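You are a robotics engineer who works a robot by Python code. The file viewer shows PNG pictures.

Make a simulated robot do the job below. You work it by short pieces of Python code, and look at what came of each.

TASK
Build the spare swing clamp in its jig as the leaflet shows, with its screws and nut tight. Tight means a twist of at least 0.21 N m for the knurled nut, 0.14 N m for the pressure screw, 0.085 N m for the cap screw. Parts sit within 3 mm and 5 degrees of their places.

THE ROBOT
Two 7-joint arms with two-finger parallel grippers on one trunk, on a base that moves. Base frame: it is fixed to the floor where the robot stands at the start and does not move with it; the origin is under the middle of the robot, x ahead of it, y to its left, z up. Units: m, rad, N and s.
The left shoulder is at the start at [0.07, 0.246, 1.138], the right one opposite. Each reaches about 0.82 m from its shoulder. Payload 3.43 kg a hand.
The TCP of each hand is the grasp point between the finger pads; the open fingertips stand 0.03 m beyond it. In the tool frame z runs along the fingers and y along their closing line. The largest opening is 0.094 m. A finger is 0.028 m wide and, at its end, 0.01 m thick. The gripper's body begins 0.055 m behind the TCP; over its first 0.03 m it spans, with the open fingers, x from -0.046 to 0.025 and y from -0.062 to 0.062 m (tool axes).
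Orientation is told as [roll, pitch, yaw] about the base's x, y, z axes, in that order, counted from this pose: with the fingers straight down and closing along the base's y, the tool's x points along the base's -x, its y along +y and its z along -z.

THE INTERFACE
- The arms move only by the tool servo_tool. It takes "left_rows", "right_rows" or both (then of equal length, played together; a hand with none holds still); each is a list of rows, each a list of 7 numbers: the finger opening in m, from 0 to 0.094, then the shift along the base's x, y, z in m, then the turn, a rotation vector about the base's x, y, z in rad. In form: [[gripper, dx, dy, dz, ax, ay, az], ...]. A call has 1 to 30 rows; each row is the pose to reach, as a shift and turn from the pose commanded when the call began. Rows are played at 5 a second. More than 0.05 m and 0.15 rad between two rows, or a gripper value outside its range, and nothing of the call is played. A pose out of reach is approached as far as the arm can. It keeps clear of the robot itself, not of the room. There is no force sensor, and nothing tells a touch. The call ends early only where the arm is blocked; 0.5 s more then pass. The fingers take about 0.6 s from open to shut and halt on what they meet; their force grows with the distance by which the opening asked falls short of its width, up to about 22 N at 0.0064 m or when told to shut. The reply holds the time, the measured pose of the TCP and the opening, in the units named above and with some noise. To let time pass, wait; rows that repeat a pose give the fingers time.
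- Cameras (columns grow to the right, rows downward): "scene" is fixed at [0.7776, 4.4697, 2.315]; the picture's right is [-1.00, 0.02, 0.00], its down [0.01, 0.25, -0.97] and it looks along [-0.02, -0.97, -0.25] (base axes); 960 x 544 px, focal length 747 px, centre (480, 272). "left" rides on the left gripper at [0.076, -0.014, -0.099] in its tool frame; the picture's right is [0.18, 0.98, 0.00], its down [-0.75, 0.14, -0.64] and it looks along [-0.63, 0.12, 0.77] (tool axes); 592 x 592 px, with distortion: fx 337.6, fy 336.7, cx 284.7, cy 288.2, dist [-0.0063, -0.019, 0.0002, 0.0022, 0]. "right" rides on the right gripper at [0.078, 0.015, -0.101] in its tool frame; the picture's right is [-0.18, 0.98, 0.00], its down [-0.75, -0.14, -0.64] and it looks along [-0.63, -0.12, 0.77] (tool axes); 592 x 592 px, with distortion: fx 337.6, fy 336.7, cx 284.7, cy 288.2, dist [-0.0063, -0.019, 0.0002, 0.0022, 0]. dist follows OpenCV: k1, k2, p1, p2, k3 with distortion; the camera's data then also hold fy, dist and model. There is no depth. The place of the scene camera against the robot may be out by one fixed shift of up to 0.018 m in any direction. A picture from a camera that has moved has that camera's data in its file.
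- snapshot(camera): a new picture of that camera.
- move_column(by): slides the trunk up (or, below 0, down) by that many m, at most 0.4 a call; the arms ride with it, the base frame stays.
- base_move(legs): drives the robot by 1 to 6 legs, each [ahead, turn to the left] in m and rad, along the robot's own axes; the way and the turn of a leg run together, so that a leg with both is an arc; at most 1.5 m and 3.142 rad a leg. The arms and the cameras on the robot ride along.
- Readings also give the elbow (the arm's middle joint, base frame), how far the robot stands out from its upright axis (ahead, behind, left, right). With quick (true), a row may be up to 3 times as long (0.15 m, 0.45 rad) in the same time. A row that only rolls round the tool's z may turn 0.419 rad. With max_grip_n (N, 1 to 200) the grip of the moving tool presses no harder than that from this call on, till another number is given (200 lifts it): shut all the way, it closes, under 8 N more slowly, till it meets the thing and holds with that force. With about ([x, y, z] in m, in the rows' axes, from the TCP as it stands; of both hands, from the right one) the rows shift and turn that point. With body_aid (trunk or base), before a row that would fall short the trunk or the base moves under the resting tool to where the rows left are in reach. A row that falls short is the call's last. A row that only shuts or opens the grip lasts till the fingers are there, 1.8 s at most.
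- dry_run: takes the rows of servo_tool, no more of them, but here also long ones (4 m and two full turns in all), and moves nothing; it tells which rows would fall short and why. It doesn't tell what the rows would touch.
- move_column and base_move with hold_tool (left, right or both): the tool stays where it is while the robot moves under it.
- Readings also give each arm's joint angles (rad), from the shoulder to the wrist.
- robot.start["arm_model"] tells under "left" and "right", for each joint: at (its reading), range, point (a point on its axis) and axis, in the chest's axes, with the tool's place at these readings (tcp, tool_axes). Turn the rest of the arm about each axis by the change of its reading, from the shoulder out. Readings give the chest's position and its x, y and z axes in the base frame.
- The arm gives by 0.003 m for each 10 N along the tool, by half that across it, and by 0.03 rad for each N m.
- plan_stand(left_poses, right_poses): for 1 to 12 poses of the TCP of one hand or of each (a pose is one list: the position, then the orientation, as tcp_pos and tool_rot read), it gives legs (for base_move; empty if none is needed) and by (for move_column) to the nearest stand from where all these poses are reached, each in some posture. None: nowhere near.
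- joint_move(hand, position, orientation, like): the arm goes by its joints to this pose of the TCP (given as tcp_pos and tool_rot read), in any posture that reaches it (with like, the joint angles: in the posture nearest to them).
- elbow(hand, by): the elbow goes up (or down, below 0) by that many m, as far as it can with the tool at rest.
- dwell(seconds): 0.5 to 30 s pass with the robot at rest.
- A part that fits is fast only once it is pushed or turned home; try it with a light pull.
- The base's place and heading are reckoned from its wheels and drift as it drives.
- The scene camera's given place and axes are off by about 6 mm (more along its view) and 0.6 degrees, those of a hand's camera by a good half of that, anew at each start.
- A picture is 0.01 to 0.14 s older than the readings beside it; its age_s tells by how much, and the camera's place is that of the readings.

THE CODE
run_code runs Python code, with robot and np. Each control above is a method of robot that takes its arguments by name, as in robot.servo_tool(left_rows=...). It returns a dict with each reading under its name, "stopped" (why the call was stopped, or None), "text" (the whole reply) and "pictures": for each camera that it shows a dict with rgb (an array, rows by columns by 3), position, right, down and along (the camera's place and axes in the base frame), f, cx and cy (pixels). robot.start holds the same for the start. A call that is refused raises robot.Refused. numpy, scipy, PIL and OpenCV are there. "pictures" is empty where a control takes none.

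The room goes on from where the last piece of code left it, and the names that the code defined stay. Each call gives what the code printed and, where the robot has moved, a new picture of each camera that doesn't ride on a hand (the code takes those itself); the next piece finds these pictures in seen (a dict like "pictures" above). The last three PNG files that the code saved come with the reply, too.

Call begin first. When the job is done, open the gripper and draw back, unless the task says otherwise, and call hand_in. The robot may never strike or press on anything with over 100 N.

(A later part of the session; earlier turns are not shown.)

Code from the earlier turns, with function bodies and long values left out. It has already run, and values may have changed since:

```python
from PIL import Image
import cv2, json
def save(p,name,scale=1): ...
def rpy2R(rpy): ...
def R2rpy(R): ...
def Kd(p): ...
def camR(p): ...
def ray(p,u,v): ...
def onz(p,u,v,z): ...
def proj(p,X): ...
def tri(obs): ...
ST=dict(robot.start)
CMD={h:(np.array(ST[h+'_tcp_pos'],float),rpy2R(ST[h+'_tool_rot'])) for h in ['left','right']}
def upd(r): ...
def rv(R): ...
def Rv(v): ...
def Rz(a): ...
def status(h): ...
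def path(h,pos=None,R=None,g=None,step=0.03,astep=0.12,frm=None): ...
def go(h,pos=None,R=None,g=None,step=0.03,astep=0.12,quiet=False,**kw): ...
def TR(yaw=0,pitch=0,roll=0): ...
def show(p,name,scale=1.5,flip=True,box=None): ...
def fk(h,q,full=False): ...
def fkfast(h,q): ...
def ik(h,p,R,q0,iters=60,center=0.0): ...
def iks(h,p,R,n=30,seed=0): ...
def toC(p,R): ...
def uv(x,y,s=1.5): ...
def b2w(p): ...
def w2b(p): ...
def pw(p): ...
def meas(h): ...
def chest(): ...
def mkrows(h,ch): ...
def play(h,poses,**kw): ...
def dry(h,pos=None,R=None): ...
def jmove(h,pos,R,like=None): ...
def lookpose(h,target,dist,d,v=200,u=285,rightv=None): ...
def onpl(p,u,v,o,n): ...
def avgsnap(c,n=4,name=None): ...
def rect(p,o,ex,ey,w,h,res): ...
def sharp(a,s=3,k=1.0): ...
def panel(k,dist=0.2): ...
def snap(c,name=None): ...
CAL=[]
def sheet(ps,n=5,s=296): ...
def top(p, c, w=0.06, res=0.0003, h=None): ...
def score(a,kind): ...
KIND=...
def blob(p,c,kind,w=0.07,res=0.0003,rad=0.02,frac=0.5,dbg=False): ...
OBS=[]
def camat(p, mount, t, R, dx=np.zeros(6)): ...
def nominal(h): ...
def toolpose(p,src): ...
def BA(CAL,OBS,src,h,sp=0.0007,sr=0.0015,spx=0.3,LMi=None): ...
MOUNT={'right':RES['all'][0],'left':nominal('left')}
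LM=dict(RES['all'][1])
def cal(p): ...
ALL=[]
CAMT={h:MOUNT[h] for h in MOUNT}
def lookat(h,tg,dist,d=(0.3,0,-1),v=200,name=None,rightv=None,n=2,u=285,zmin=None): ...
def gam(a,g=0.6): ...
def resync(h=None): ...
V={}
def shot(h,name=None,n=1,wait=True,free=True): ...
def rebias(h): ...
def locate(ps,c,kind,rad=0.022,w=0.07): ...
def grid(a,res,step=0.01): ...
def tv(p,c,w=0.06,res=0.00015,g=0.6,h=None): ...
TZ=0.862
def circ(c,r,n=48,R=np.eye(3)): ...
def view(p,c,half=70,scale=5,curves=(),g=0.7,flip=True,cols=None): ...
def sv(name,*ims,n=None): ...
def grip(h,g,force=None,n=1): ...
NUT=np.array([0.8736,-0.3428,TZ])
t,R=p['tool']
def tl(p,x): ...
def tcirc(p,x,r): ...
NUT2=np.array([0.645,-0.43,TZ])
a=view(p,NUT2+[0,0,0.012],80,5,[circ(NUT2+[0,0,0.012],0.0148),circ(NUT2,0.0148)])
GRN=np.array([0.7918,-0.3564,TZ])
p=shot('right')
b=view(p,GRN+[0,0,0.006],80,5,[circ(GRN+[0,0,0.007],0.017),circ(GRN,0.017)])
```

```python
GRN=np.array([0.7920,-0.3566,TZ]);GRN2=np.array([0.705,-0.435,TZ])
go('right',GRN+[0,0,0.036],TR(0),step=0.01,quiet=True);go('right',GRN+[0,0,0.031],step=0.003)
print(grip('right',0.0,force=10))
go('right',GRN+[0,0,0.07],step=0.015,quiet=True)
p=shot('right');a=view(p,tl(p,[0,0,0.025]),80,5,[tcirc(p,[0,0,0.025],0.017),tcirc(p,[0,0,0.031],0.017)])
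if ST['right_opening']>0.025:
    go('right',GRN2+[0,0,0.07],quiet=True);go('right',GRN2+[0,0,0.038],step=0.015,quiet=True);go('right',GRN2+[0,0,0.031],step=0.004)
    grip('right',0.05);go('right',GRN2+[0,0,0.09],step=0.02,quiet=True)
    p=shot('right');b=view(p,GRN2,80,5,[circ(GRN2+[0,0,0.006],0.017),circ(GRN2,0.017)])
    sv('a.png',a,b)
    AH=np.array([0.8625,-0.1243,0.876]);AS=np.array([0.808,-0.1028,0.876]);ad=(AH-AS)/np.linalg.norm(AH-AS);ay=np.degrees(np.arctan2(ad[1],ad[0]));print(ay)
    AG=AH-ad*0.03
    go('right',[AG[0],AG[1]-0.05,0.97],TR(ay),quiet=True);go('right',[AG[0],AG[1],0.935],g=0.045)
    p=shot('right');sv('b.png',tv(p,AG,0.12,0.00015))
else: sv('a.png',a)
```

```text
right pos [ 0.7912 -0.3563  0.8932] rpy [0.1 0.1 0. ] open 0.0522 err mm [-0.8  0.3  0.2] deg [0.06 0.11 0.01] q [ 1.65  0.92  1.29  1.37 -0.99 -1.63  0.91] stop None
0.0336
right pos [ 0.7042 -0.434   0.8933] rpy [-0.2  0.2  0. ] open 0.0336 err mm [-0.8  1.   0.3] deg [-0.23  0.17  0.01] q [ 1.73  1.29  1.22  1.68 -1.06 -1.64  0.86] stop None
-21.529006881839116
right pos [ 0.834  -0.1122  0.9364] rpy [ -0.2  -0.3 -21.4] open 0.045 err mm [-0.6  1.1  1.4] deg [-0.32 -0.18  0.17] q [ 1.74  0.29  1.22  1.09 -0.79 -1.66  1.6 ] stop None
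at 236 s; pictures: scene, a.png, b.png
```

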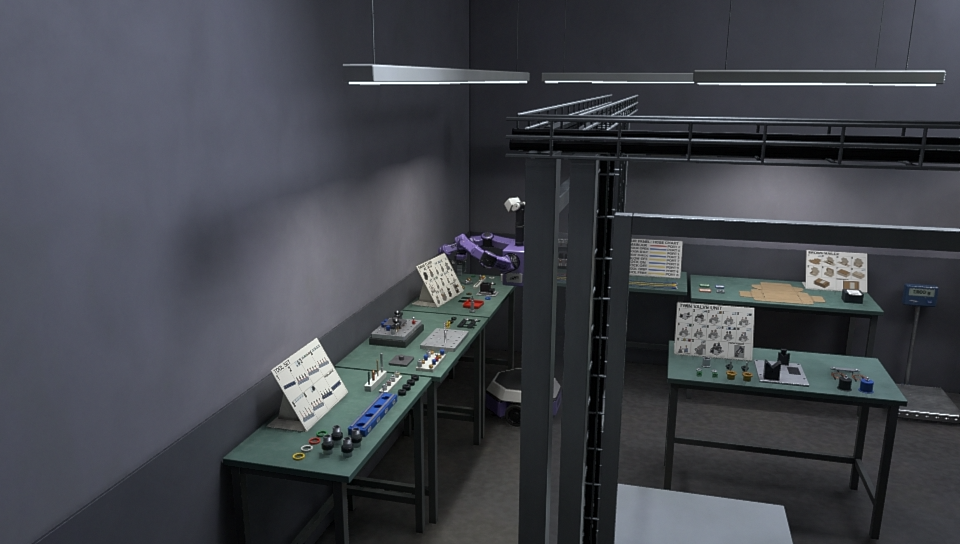

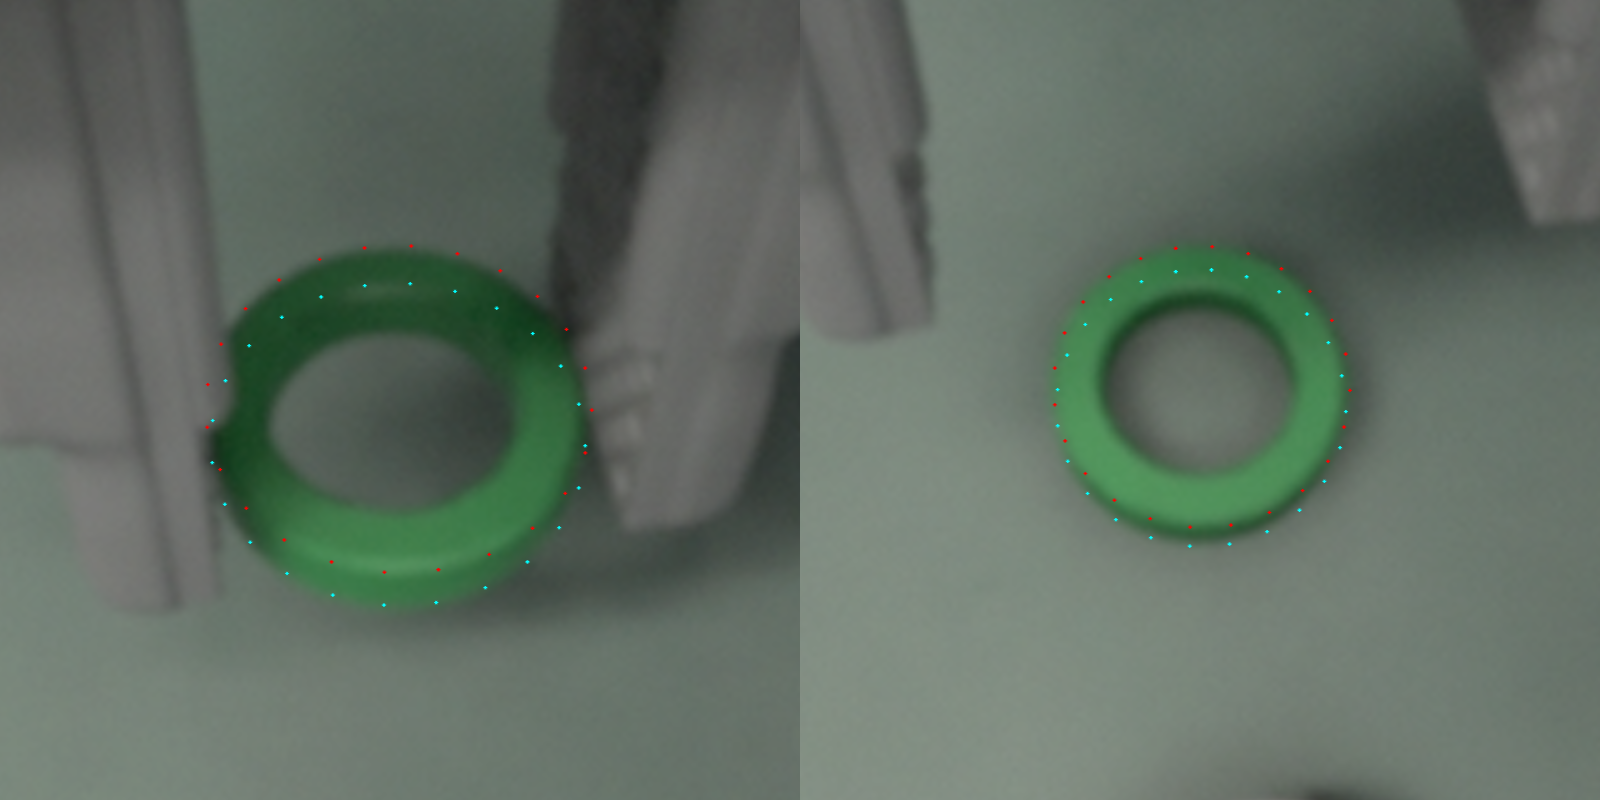

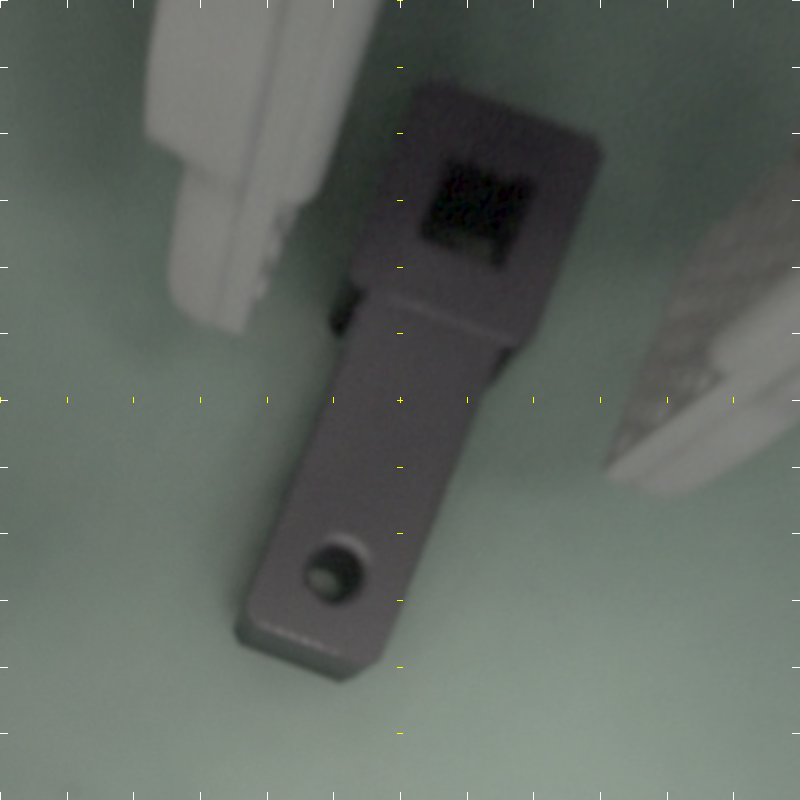

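```python
AG=AH-ad*0.032
go('right',[AG[0],AG[1],TZ+0.033],step=0.012,quiet=True)
print(grip('right',0.0,force=20))
go('right',[AG[0],AG[1]-0.01,0.96],step=0.02,quiet=True)
go('right',[0.7,-0.22,1.03],TR(0))
p=shot('right');show(p,'a.png',1.3)
r=upd(robot.base_move(legs=[[-0.125,0]]));print(r['stopped'],chest());upd(robot.dwell(seconds=1));resync();status('right');status('left')
for x,y,ya in [(0.44,-0.17,90)]:
    print(dry('right',[x,y,TZ+0.033],TR(ya)))
```

```text
0.0219
right pos [ 0.7    -0.2189  1.0314] rpy [-0.2 -0.2 -0.3] open 0.0001 err mm [-0.   1.1  1.4] deg [-0.23 -0.17 -0.27] q [ 2.01  0.91  1.28  1.86 -0.7  -1.88  1.5 ] stop None
None (array([0.0959, 0.0009, 1.1412]), array([[ 0.9999,  0.0131,  0.001 ],
       [-0.0131,  0.9999,  0.0001],
       [-0.001 ,  0.    ,  1.    ]]))
right pos [ 0.5739 -0.2178  1.0289] rpy [-0.3 -0.1 -0. ] open 0.0001 err mm [0. 0. 0.] deg [0. 0. 0.] q [ 2.01  0.91  1.28  1.86 -0.7  -1.89  1.5 ] stop None
left pos [0.4726 0.2765 1.0991] rpy [ 0.2 -0.1  0. ] open 0.0941 err mm [0. 0. 0.] deg [0. 0. 0.] q [ 2.69  1.25  0.85  2.19 -0.4  -2.1   1.58] stop None
every row is in reach
at 245 s; pictures: scene, a.png
```

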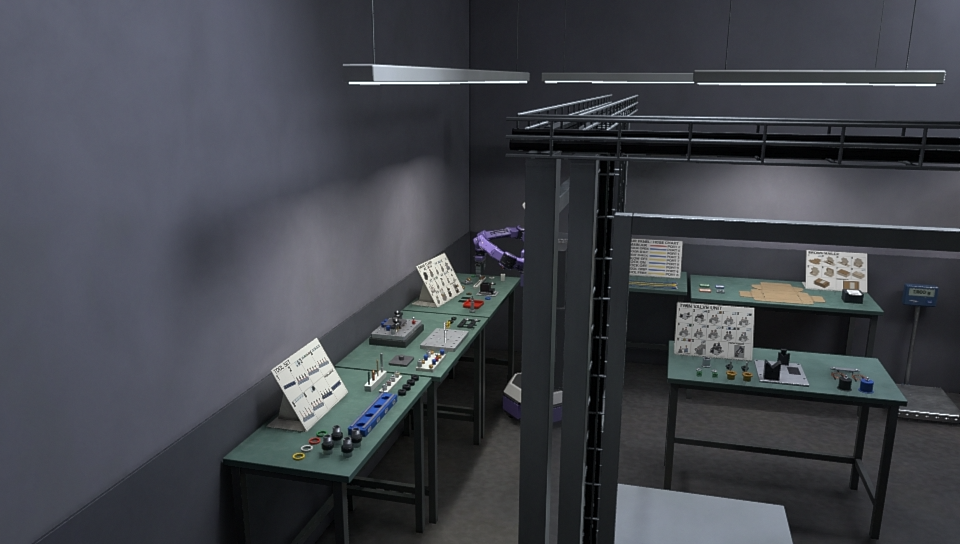

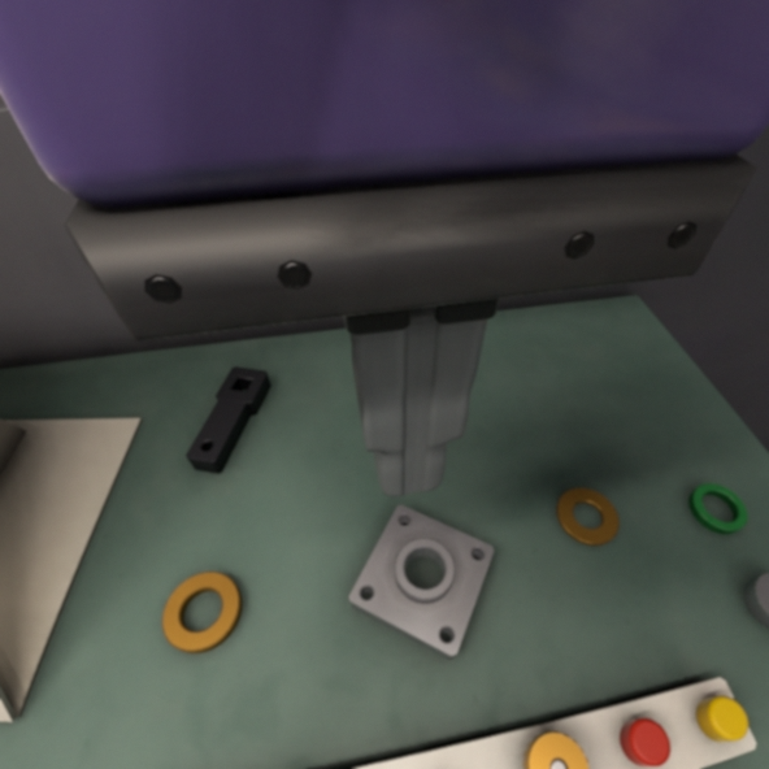

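```python
sv('a.png',tv(V['f'],[0.84,-0.12,0.876],0.16,0.00025),tv(p,[0.84,-0.12,0.876],0.16,0.00025))
print(ST['text'])
```

```text
time: 244.7
left_tcp_pos: [0.6402, -0.2549, 1.0991]
left_tool_rot: [0.003, -0.002, -0.279]
left_opening: 0.0941
left_joint angles: [2.693, 1.246, 0.852, 2.19, -0.398, -2.096, 1.578]
left_elbow: [0.4782, 0.0338, 1.2365]
right_tcp_pos: [0.6013, -0.7579, 1.0289]
right_tool_rot: [-0.005, -0.001, -0.28]
right_opening: 0.0001
right_joint angles: [2.009, 0.908, 1.278, 1.861, -0.702, -1.887, 1.501]
right_elbow: [0.313, -0.9292, 1.2187]
trunk travel left (down, up): [-0.721, 0.119]
robot x, y, heading: [0.1999, -0.414, -0.297]
stands out: [0.538, 0.272, 0.588, 0.53]
chest position: [0.2006, -0.4173, 1.1425]
chest axes: [[0.9576, -0.2882, -0.0002], [0.2882, 0.9576, 0.0], [0.0002, 0.0, 1.0]]
at 245 s; pictures: a.png
```

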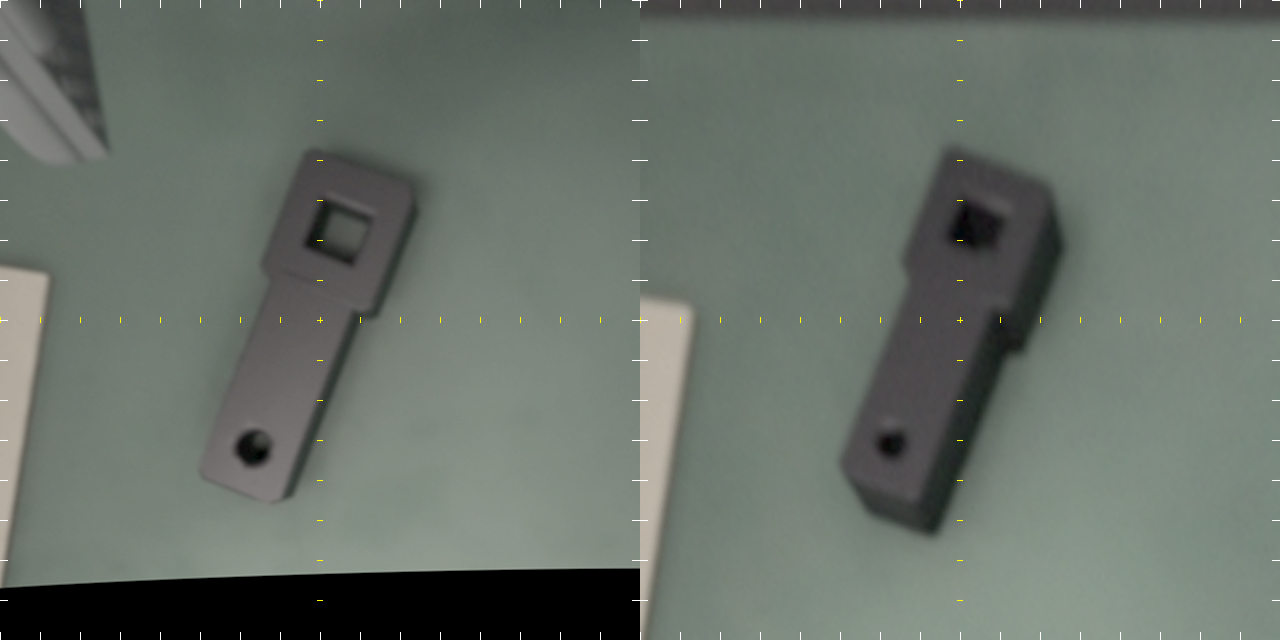

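```python
grip('right',0.045)
r=upd(robot.base_move(legs=[[0.125,0]]));print(r['stopped'],chest()[0]);upd(robot.dwell(seconds=1));resync()
shot('right')
go('right',[AG[0],AG[1]-0.05,0.98],TR(ay),quiet=True);shot('right');rebias('right')
go('right',[AG[0],AG[1],0.935],g=0.045)
p=shot('right');a=tv(p,AG,0.12,0.0002)
go('right',[AG[0],AG[1],TZ+0.040],step=0.012);print(ST['text'][-200:])
p=shot('right');b=tv(p,AG,0.12,0.0002)
sv('a.png',a,b);show(p,'b.png',1.3)
```

```text
None [ 0.2185 -0.002   1.1409]
rebias right [ 0.3  0.4 -0.7 -2.9  0.7  1.3] 2 [0.6 0.1 0.4 2.2 0.5 1.6]
right pos [ 0.8315 -0.1117  0.9354] rpy [  0.3   0.1 -21.6] open 0.0453 err mm [-1.2  0.8  0.4] deg [ 0.14  0.03 -0.04] q [ 1.74  0.31  1.24  1.11 -0.8  -1.66  1.62] stop None
right pos [ 0.8313 -0.1135  0.9013] rpy [  0.3   0.1 -21.6] open 0.0453 err mm [-1.5 -0.9 -0.7] deg [ 0.14  0.03 -0.04] q [ 1.69  0.3   1.21  1.1  -0.84 -1.59  1.58] stop None
heading: [0.3193, -0.4519, -0.291]
stands out: [0.67, 0.272, 0.588, 0.384]
chest position: [0.3193, -0.4521, 1.1404]
chest axes: [[0.9578, -0.2874, -0.0002], [0.2874, 0.9578, 0.0], [0.0002, 0.0, 1.0]]
at 255 s; pictures: scene, a.png, b.png
```

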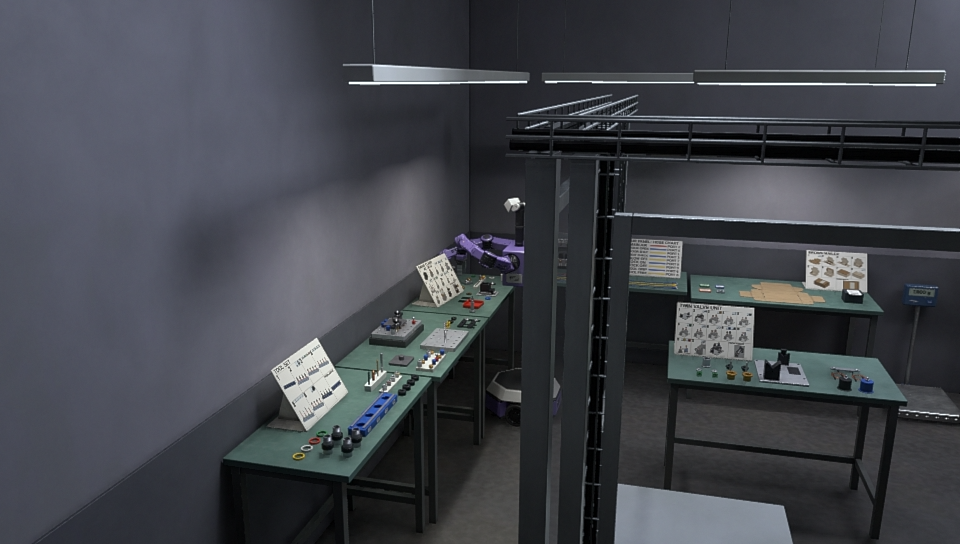

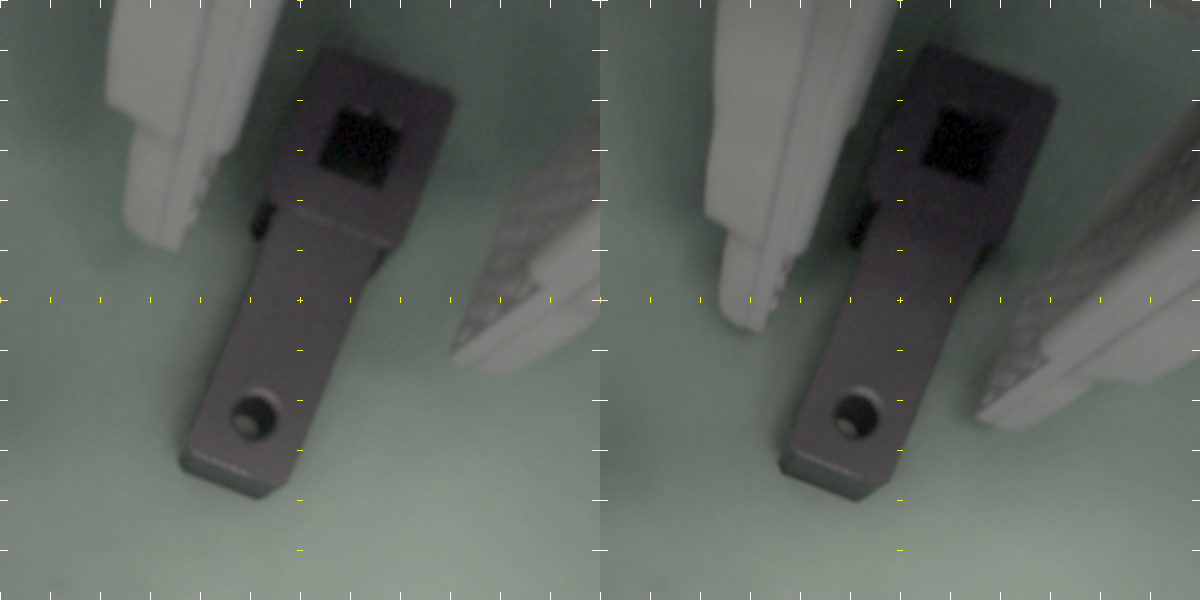

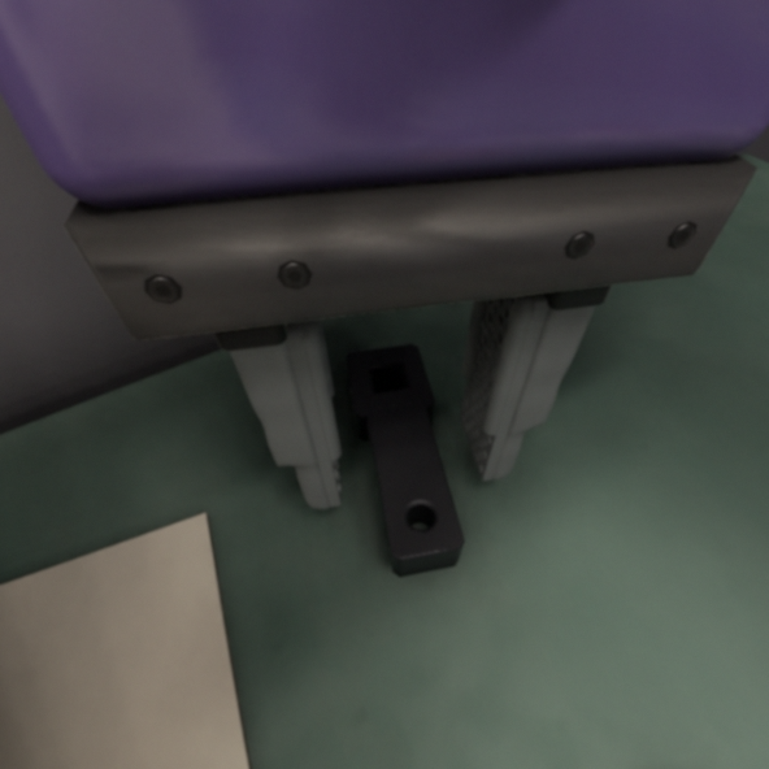

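```python
go('right',[AG[0],AG[1],TZ+0.0315],step=0.005)
t0=ST['time'];print(grip('right',0.0,force=200),ST['time']-t0)
p=shot('right');print(ST['right_opening']);a=view(p,tl(p,[0,0,0.025]),100,4)
go('right',[AG[0],AG[1],TZ+0.038],step=0.002)
p=shot('right');print(ST['right_opening']);b=view(p,tl(p,[0,0,0.025]),100,4)
sv('a.png',a,b)
```

```text
right pos [ 0.832  -0.1123  0.8925] rpy [  0.3   0.1 -21.6] open 0.0453 err mm [-0.7  0.2 -1. ] deg [ 0.14  0.03 -0.04] q [ 1.68  0.3   1.2   1.09 -0.85 -1.57  1.57] stop None
0.0217 0.6000000000000227
0.0217
right pos [ 0.8321 -0.1128  0.8977] rpy [  0.3   0.2 -21.6] open 0.0217 err mm [-0.6 -0.2 -2.3] deg [ 0.16  0.08 -0.04] q [ 1.69  0.3   1.2   1.1  -0.84 -1.58  1.58] stop None
0.0217
at 259 s; pictures: scene, a.png
```

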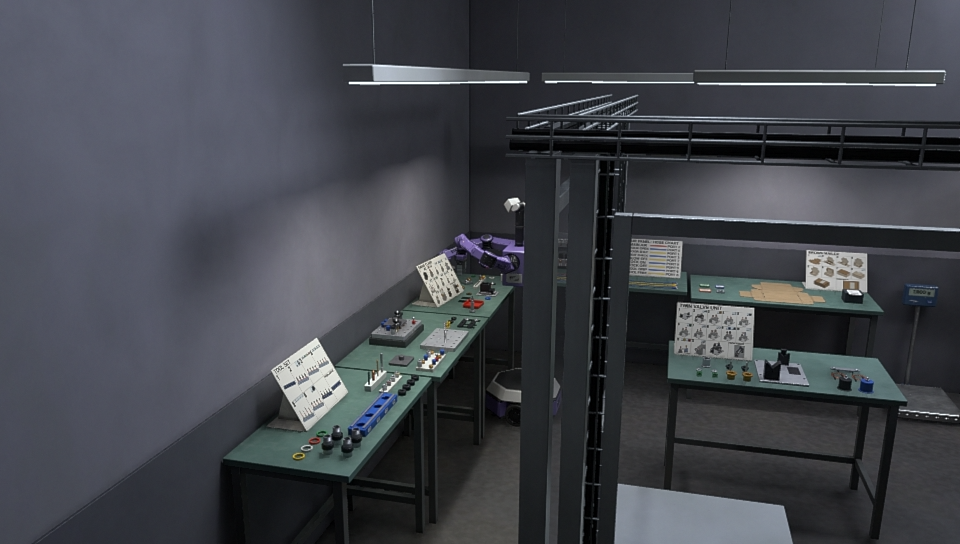

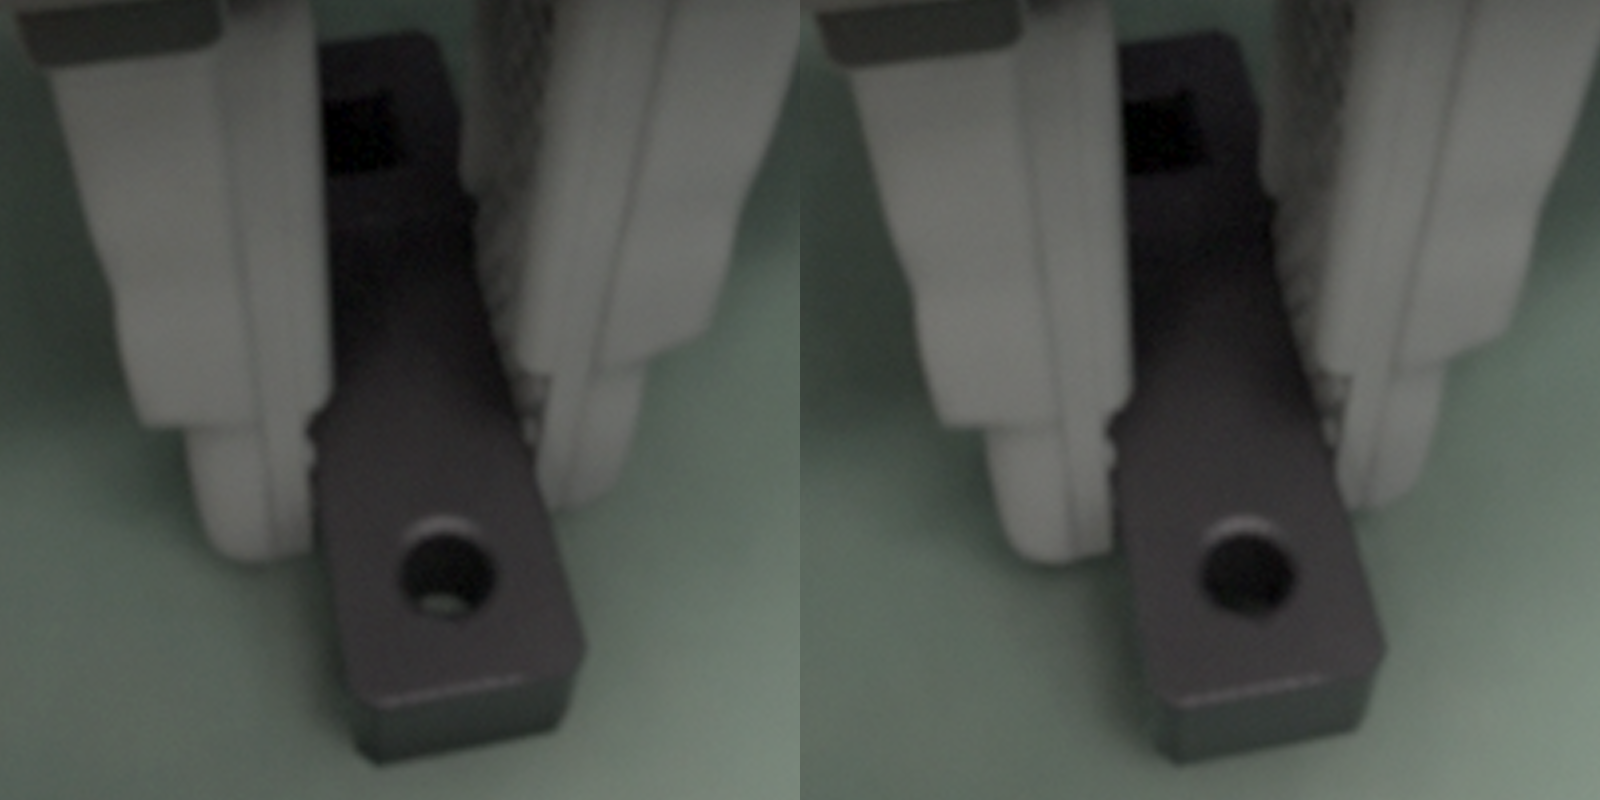

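```python
go('right',[AG[0],AG[1],0.95],step=0.01,quiet=True);print(ST['right_opening'])
go('right',[0.7,-0.22,1.02],TR(0),step=0.02)
assert ST['right_opening']>0.02
r=upd(robot.base_move(legs=[[-0.125,0]]));print(r['stopped'],chest()[0]);upd(robot.dwell(seconds=1));resync()
shot('right');shot('left')
ARM2=np.array([0.44,-0.17,TZ])
go('right',[0.5,-0.2,1.02],TR(45),step=0.02,quiet=True);shot('right')
go('right',ARM2+[0,0,0.13],TR(90),step=0.02,quiet=True);p=shot('right');rebias('right');show(p,'a.png',1.3)
status('right')
```

```text
0.0217
right pos [ 0.7003 -0.2205  1.0191] rpy [ 0.   0.2 -0. ] open 0.0217 err mm [ 0.3 -0.5 -0.9] deg [ 0.    0.17 -0.04] q [ 2.    0.92  1.26  1.87 -0.72 -1.86  1.48] stop None
None [ 0.095  -0.0014  1.1399]
rebias right [ 1.3  0.6 -0.7  0.5  1.   0.1] 3 [0.5 0.2 0.9 1.  2.  0.7]
right pos [ 0.4403 -0.1704  0.9908] rpy [-0.1  0.2 89.9] open 0.0217 err mm [-0.9 -1.1 -0.5] deg [-0.17 -0.09 -0.08] q [ 1.81  1.04  1.47  2.37 -0.8  -1.9   0.35] stop None
at 272 s; pictures: scene, a.png
```

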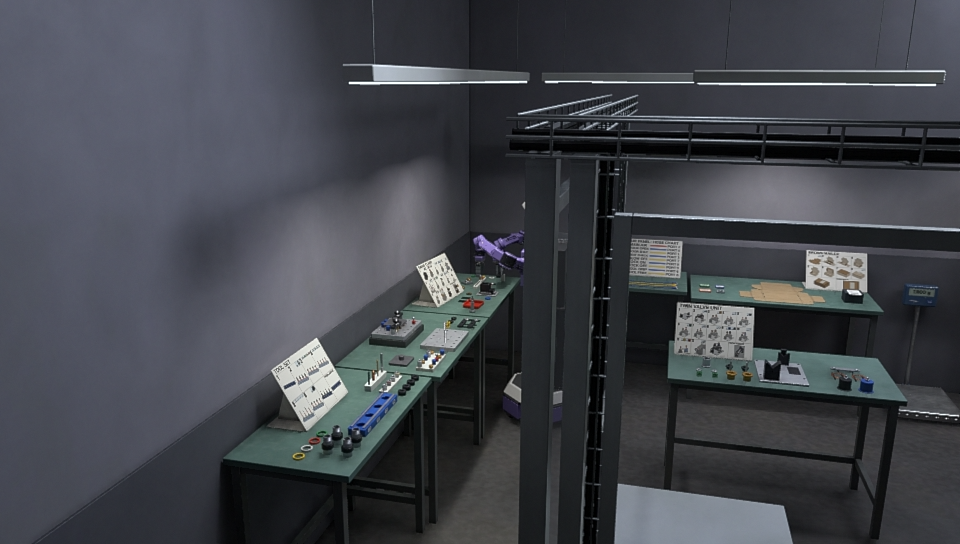

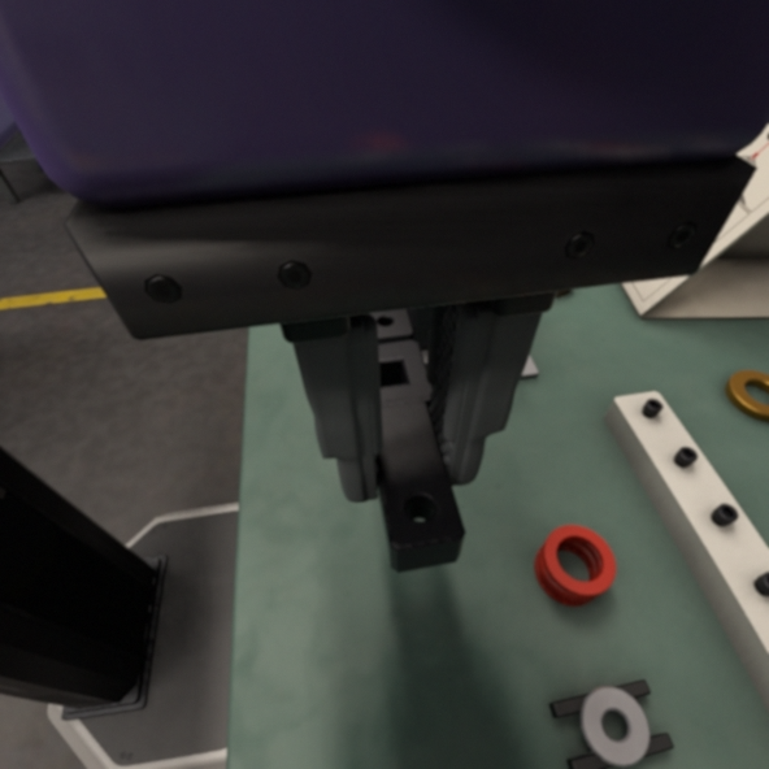

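```python
go('right',ARM2+[0,0,0.04],step=0.015,quiet=True);go('right',ARM2+[0,0,0.0312],step=0.003)
grip('right',0.045);go('right',ARM2+[0,0,0.13],step=0.02,g=0.045,quiet=True)
CAL2=[];CAL2.append(shot('right'))
go('right',[0.52,-0.15,1.05],TR(60,-5),g=0.094,quiet=True);CAL2.append(shot('right'))
for x,y,z,ya,pi,ro in [(0.55,-0.05,1.04,80,-5,0),(0.52,-0.02,1.03,40,-5,0),(0.52,0.0,1.03,0,-5,0),(0.55,-0.02,1.04,-50,-5,0),(0.56,-0.08,1.05,-90,-5,0),(0.57,-0.2,1.03,-60,0,0),(0.57,-0.2,1.0,0,0,0),(0.6,-0.3,1.04,0,0,0),(0.6,-0.3,1.06,-70,-5,0),(0.62,-0.25,1.04,70,-5,0)]:
    R=TR(ya,pi,ro);d=dry('right',[x,y,z],R)
    if 'every' not in d: print((x,y,z,ya,pi,ro),d[:120]);continue
    go('right',[x,y,z],R,quiet=True,astep=0.14);CAL2.append(shot('right'))
rebias('right')
Image.fromarray(sheet(CAL2,4,380)).save('a.png')
KL=['post','rust','blue','thick','thin','spring','s1','s2','s3','s4','red','yellow','white']
Image.fromarray(np.vstack([np.hstack([top(p,LM[k],0.06,0.0006) for p in CAL2]) for k in KL])).save('b.png')
```

```text
right pos [ 0.4393 -0.1697  0.8964] rpy [-0.1 -0.2 89.9] open 0.0214 err mm [-0.7  0.3  3.2] deg [ 0.29 -0.03 -0.14] q [ 1.57  1.03  1.37  2.36 -1.2  -1.71  0.28] stop None
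rebias right [-0.5  0.2  0.3  0.2 -0.4 -0.1] 12 [0.6 0.7 0.7 1.5 2.8 1.1]
at 305 s; pictures: scene, a.png, b.png
```

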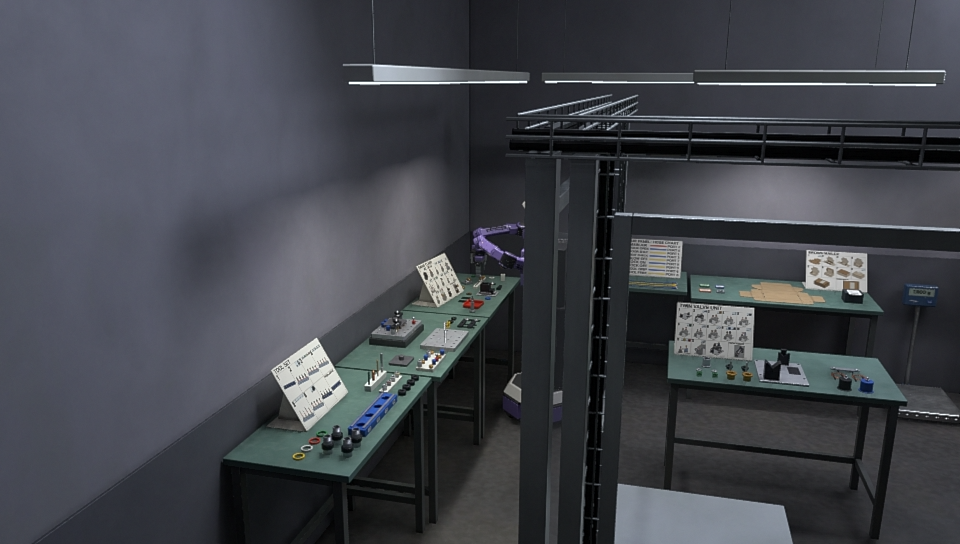

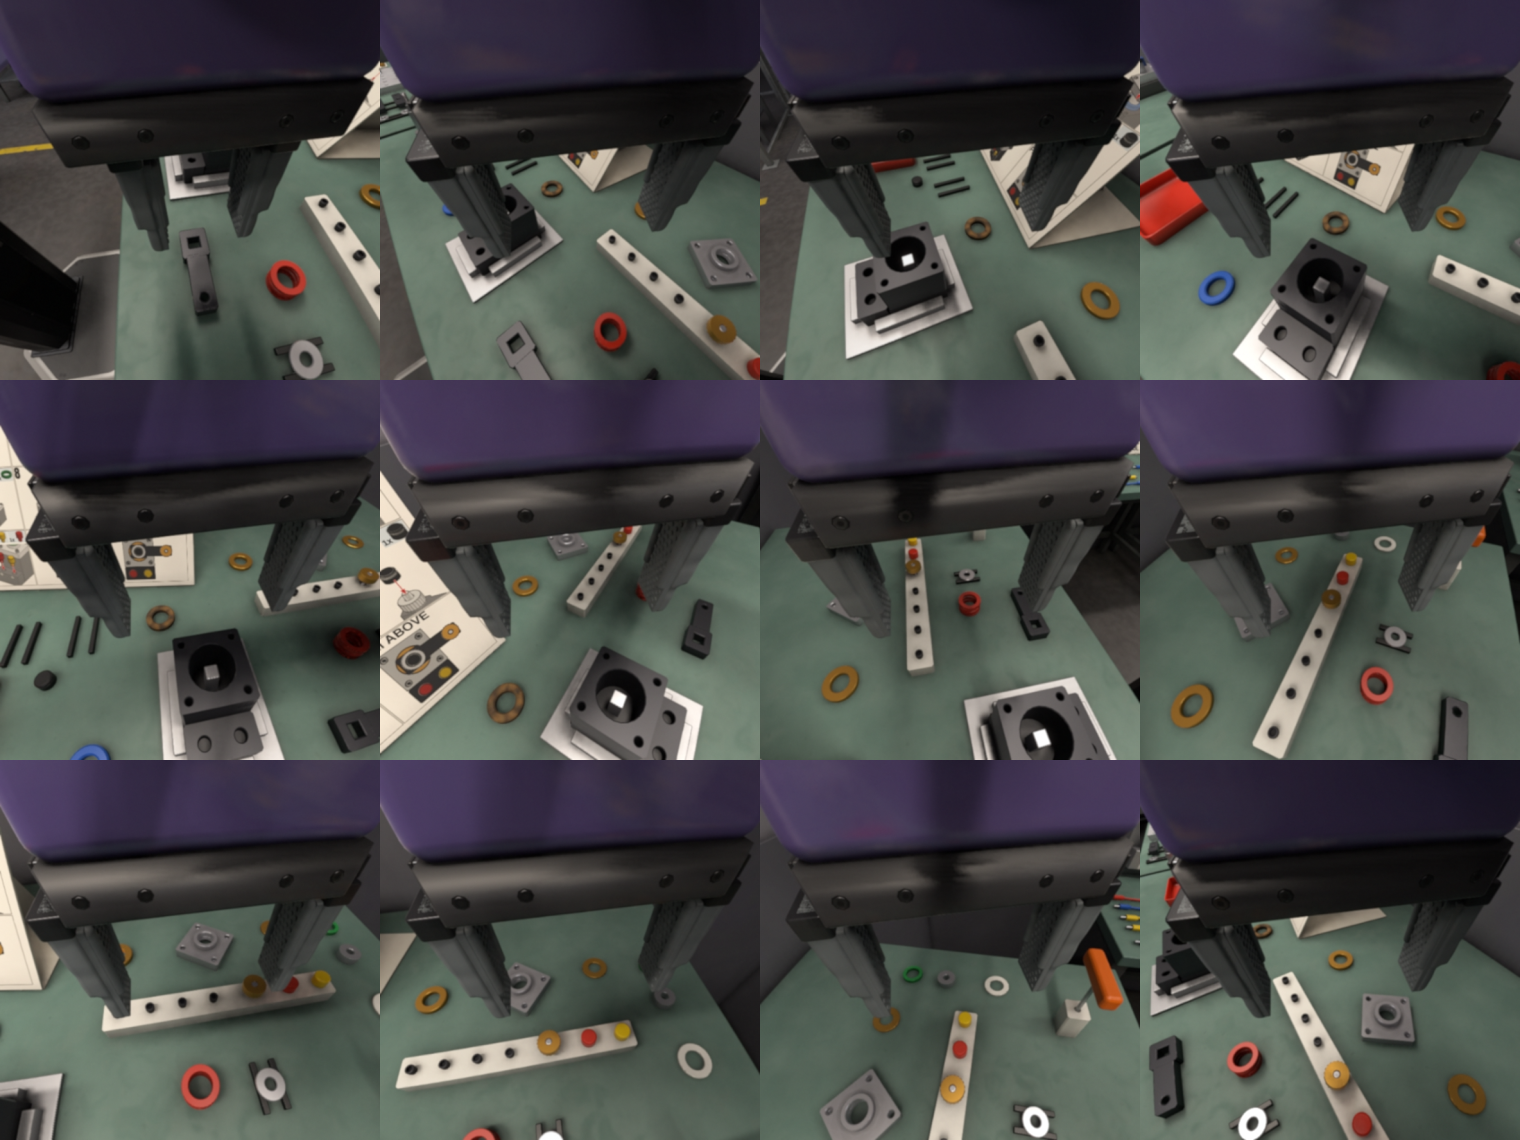

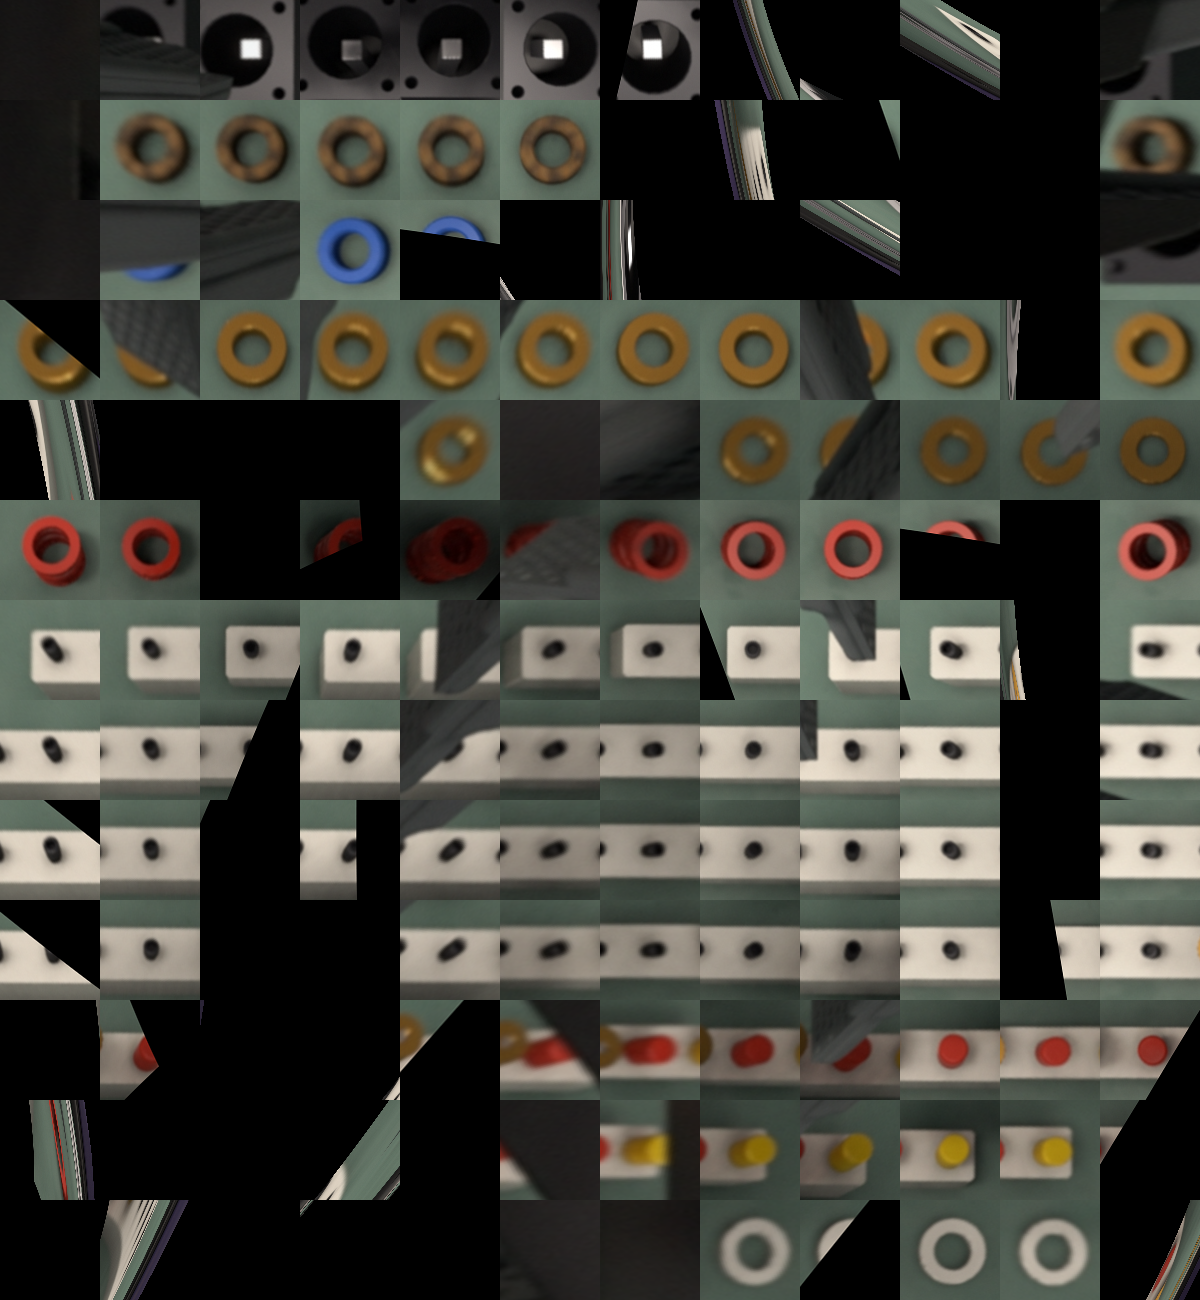

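```python
VAL2={'post':[2,3,4,5,6],'rust':[1,2,3,4,5],'thick':[2,3,4,5,6,7,9,11],'thin':[7,9,11],'spring':[0,1,6,7,8,11],'s1':[0,1,2,3,5,6,7,9,11],'s2':[0,1,3,5,6,7,8,9,11],'s3':[0,1,4,5,6,7,8,9,11],'s4':[1,4,5,6,7,8,9,11],'red':[7,9,10,11],'yellow':[7,9,10],'white':[7,9,10]}
OBS2=[]
for k,idx in VAL2.items():
    for i in idx:
        rad=0.014 if k in('cap','post','red','yellow') else 0.022
        o=blob(CAL2[i],LM[k],KIND[k],w=0.08 if k!='post' else 0.03,rad=rad)
        if o: o=blob(CAL2[i],o[0],KIND[k],w=0.07 if k!='post' else 0.03,rad=rad)
        if o: OBS2.append((i,k,proj(CAL2[i],o[0])[0]))
def rawp(p): return dict(p,**p['raw']) if 'raw' in p else p
R2=BA([rawp(p) for p in CAL2],OBS2,'all','right',LMi=LM)
for k,v in R2[1].items(): print(k,v,((v-LM[k])*1000).round(1))
RB=BA([rawp(p) for p in CAL2]+CAL,OBS2+[(i+len(CAL2),k+'_0',u) for i,k,u in OBS],'all','right',LMi={**LM,**{k+'_0':v for k,v in LM.items()}})
for k in VAL2: print(k,RB[1][k])
g=[p for p in ALL if p['cam']=='right' and abs(p['open']-0.0217)<0.0003]
sv('a.png',*[view(p,tl(p,[0.02,0,0.025]),50,5) for p in [g[0],g[1],g[-1]]])
```

```text
all cost 18.4 px 0.15 mount [ 1.84  2.13 -1.42 -0.54 -1.33 -2.77] +- [0.5  0.45 3.46 1.37 1.51 2.09] D [0.31 0.27 0.36 0.37 0.34 0.44]
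post [ 0.5046 -0.0067  0.9222] [ 0.2 -1.1  0.7]
red [ 0.6029 -0.3123  0.8907] [-0.7 -1.9  0.8]
rust [0.6112 0.0402 0.8689] [ 0.4 -1.1  1.3]
s1 [ 0.6046 -0.1178  0.8857] [-0.1 -1.7  0.9]
s2 [ 0.6043 -0.1529  0.8858] [-0.2 -1.7  0.9]
s3 [ 0.6041 -0.188   0.8858] [-0.4 -1.7  0.9]
s4 [ 0.6038 -0.223   0.8858] [-0.6 -1.8  0.9]
spring [ 0.5232 -0.1923  0.877 ] [-0.1 -1.6  1.3]
thick [ 0.7037 -0.1077  0.8673] [ 0.2 -1.9  0.9]
thin [ 0.7178 -0.348   0.8645] [-1.  -2.1  1.3]
white [ 0.5608 -0.4328  0.8673] [-1.5 -0.8  2.5]
yellow [ 0.6024 -0.3521  0.8914] [-1.  -1.9  1. ]
all cost 54.8 px 0.16 mount [ 1.75  2.14 -0.38 -0.28 -1.12 -3.31] +- [0.36 0.33 1.18 0.88 0.99 1.5 ] D [0.32 0.3  0.33 0.46 0.37 0.63]
post [ 0.5046 -0.0068  0.9213]
rust [0.6112 0.0402 0.868 ]
thick [ 0.7037 -0.1076  0.8663]
thin [ 0.7179 -0.3479  0.8635]
spring [ 0.5233 -0.1923  0.8761]
s1 [ 0.6046 -0.1178  0.8848]
s2 [ 0.6044 -0.1528  0.8848]
s3 [ 0.6041 -0.1879  0.8849]
s4 [ 0.6039 -0.2229  0.8848]
red [ 0.603  -0.3122  0.8898]
yellow [ 0.6025 -0.352   0.8905]
white [ 0.561  -0.4327  0.8664]
at 305 s; pictures: a.png
```

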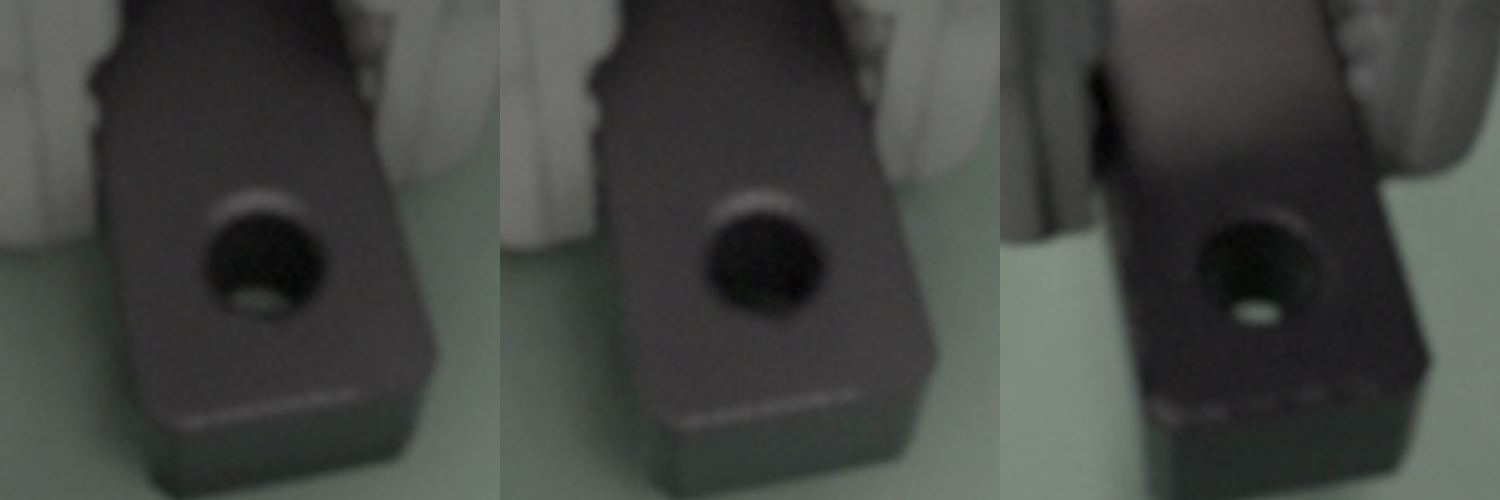

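```python
MOUNT['right']=RB[0];CAMT['right']=RB[0]
LMold=dict(LM)
for k in VAL2: LM[k]=RB[1][k]
for k in ['blue','cap']: LM[k]=LM[k]+[0.0003,-0.0012,0]
TH=np.r_[LM['thin'][:2],TZ]
go('right',TH+[0,0,0.12],TR(0),g=0.052,quiet=True,astep=0.14);go('right',TH+[0,0,0.04],step=0.02)
for dz in [0.034,0.032,0.031,0.030,0.029]:
    go('right',TH+[0,0,dz],step=0.002,quiet=True);p=shot('right',free=dz>0.0315)
    o=blob(p,LM['thin'],'brass',w=0.06);uvp=proj(p,o[0])[0]
    # washer centre in the tool frame, taking x=0 along the ray
    m=MOUNT['right'];K,d=Kd(p);x=cv2.undistortPoints(np.array([[uvp]]),K,d)[0,0];rr=m[1]@np.r_[x,1];X=m[0]+rr*(0-m[0][0])/rr[0]
    print(dz,'meas',(toolpose(p,'two')[0]-TH)*1000,'px',uvp,'tool',X*1000,round(o[1]*1000,2))
sv('a.png',view(p,tl(p,[0,0,0.03]),90,5,[tcirc(p,[0,0,0.028],0.0195)]))
```

```text
right pos [ 0.7193 -0.3487  0.9011] rpy [-0.1  0.   0.2] open 0.0523 err mm [ 1.4 -0.8 -0.9] deg [-0.11 -0.    0.24] q [ 1.85  0.62  0.84  1.06 -0.66 -1.44  0.66] stop None
0.034 meas [-1.1978  0.9095 33.5575] px [280.1237 235.3338] tool [ 0.      0.3367 33.833 ] 38.69
0.032 meas [-1.372   1.2521 31.4081] px [279.8618 237.209 ] tool [ 0.      0.2314 32.2142] 38.63
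0.031 meas [-1.13    0.1707 30.4125] px [279.6681 238.4475] tool [ 0.      0.153  31.1619] 38.7
0.03 meas [-0.1754  0.7889 30.1761] px [279.3836 239.602 ] tool [ 0.      0.0325 30.2049] 38.89
0.029 meas [-0.1754  0.7889 30.1761] px [279.4026 239.5013] tool [ 0.      0.0402 30.2888] 38.88
at 314 s; pictures: scene, a.png
```

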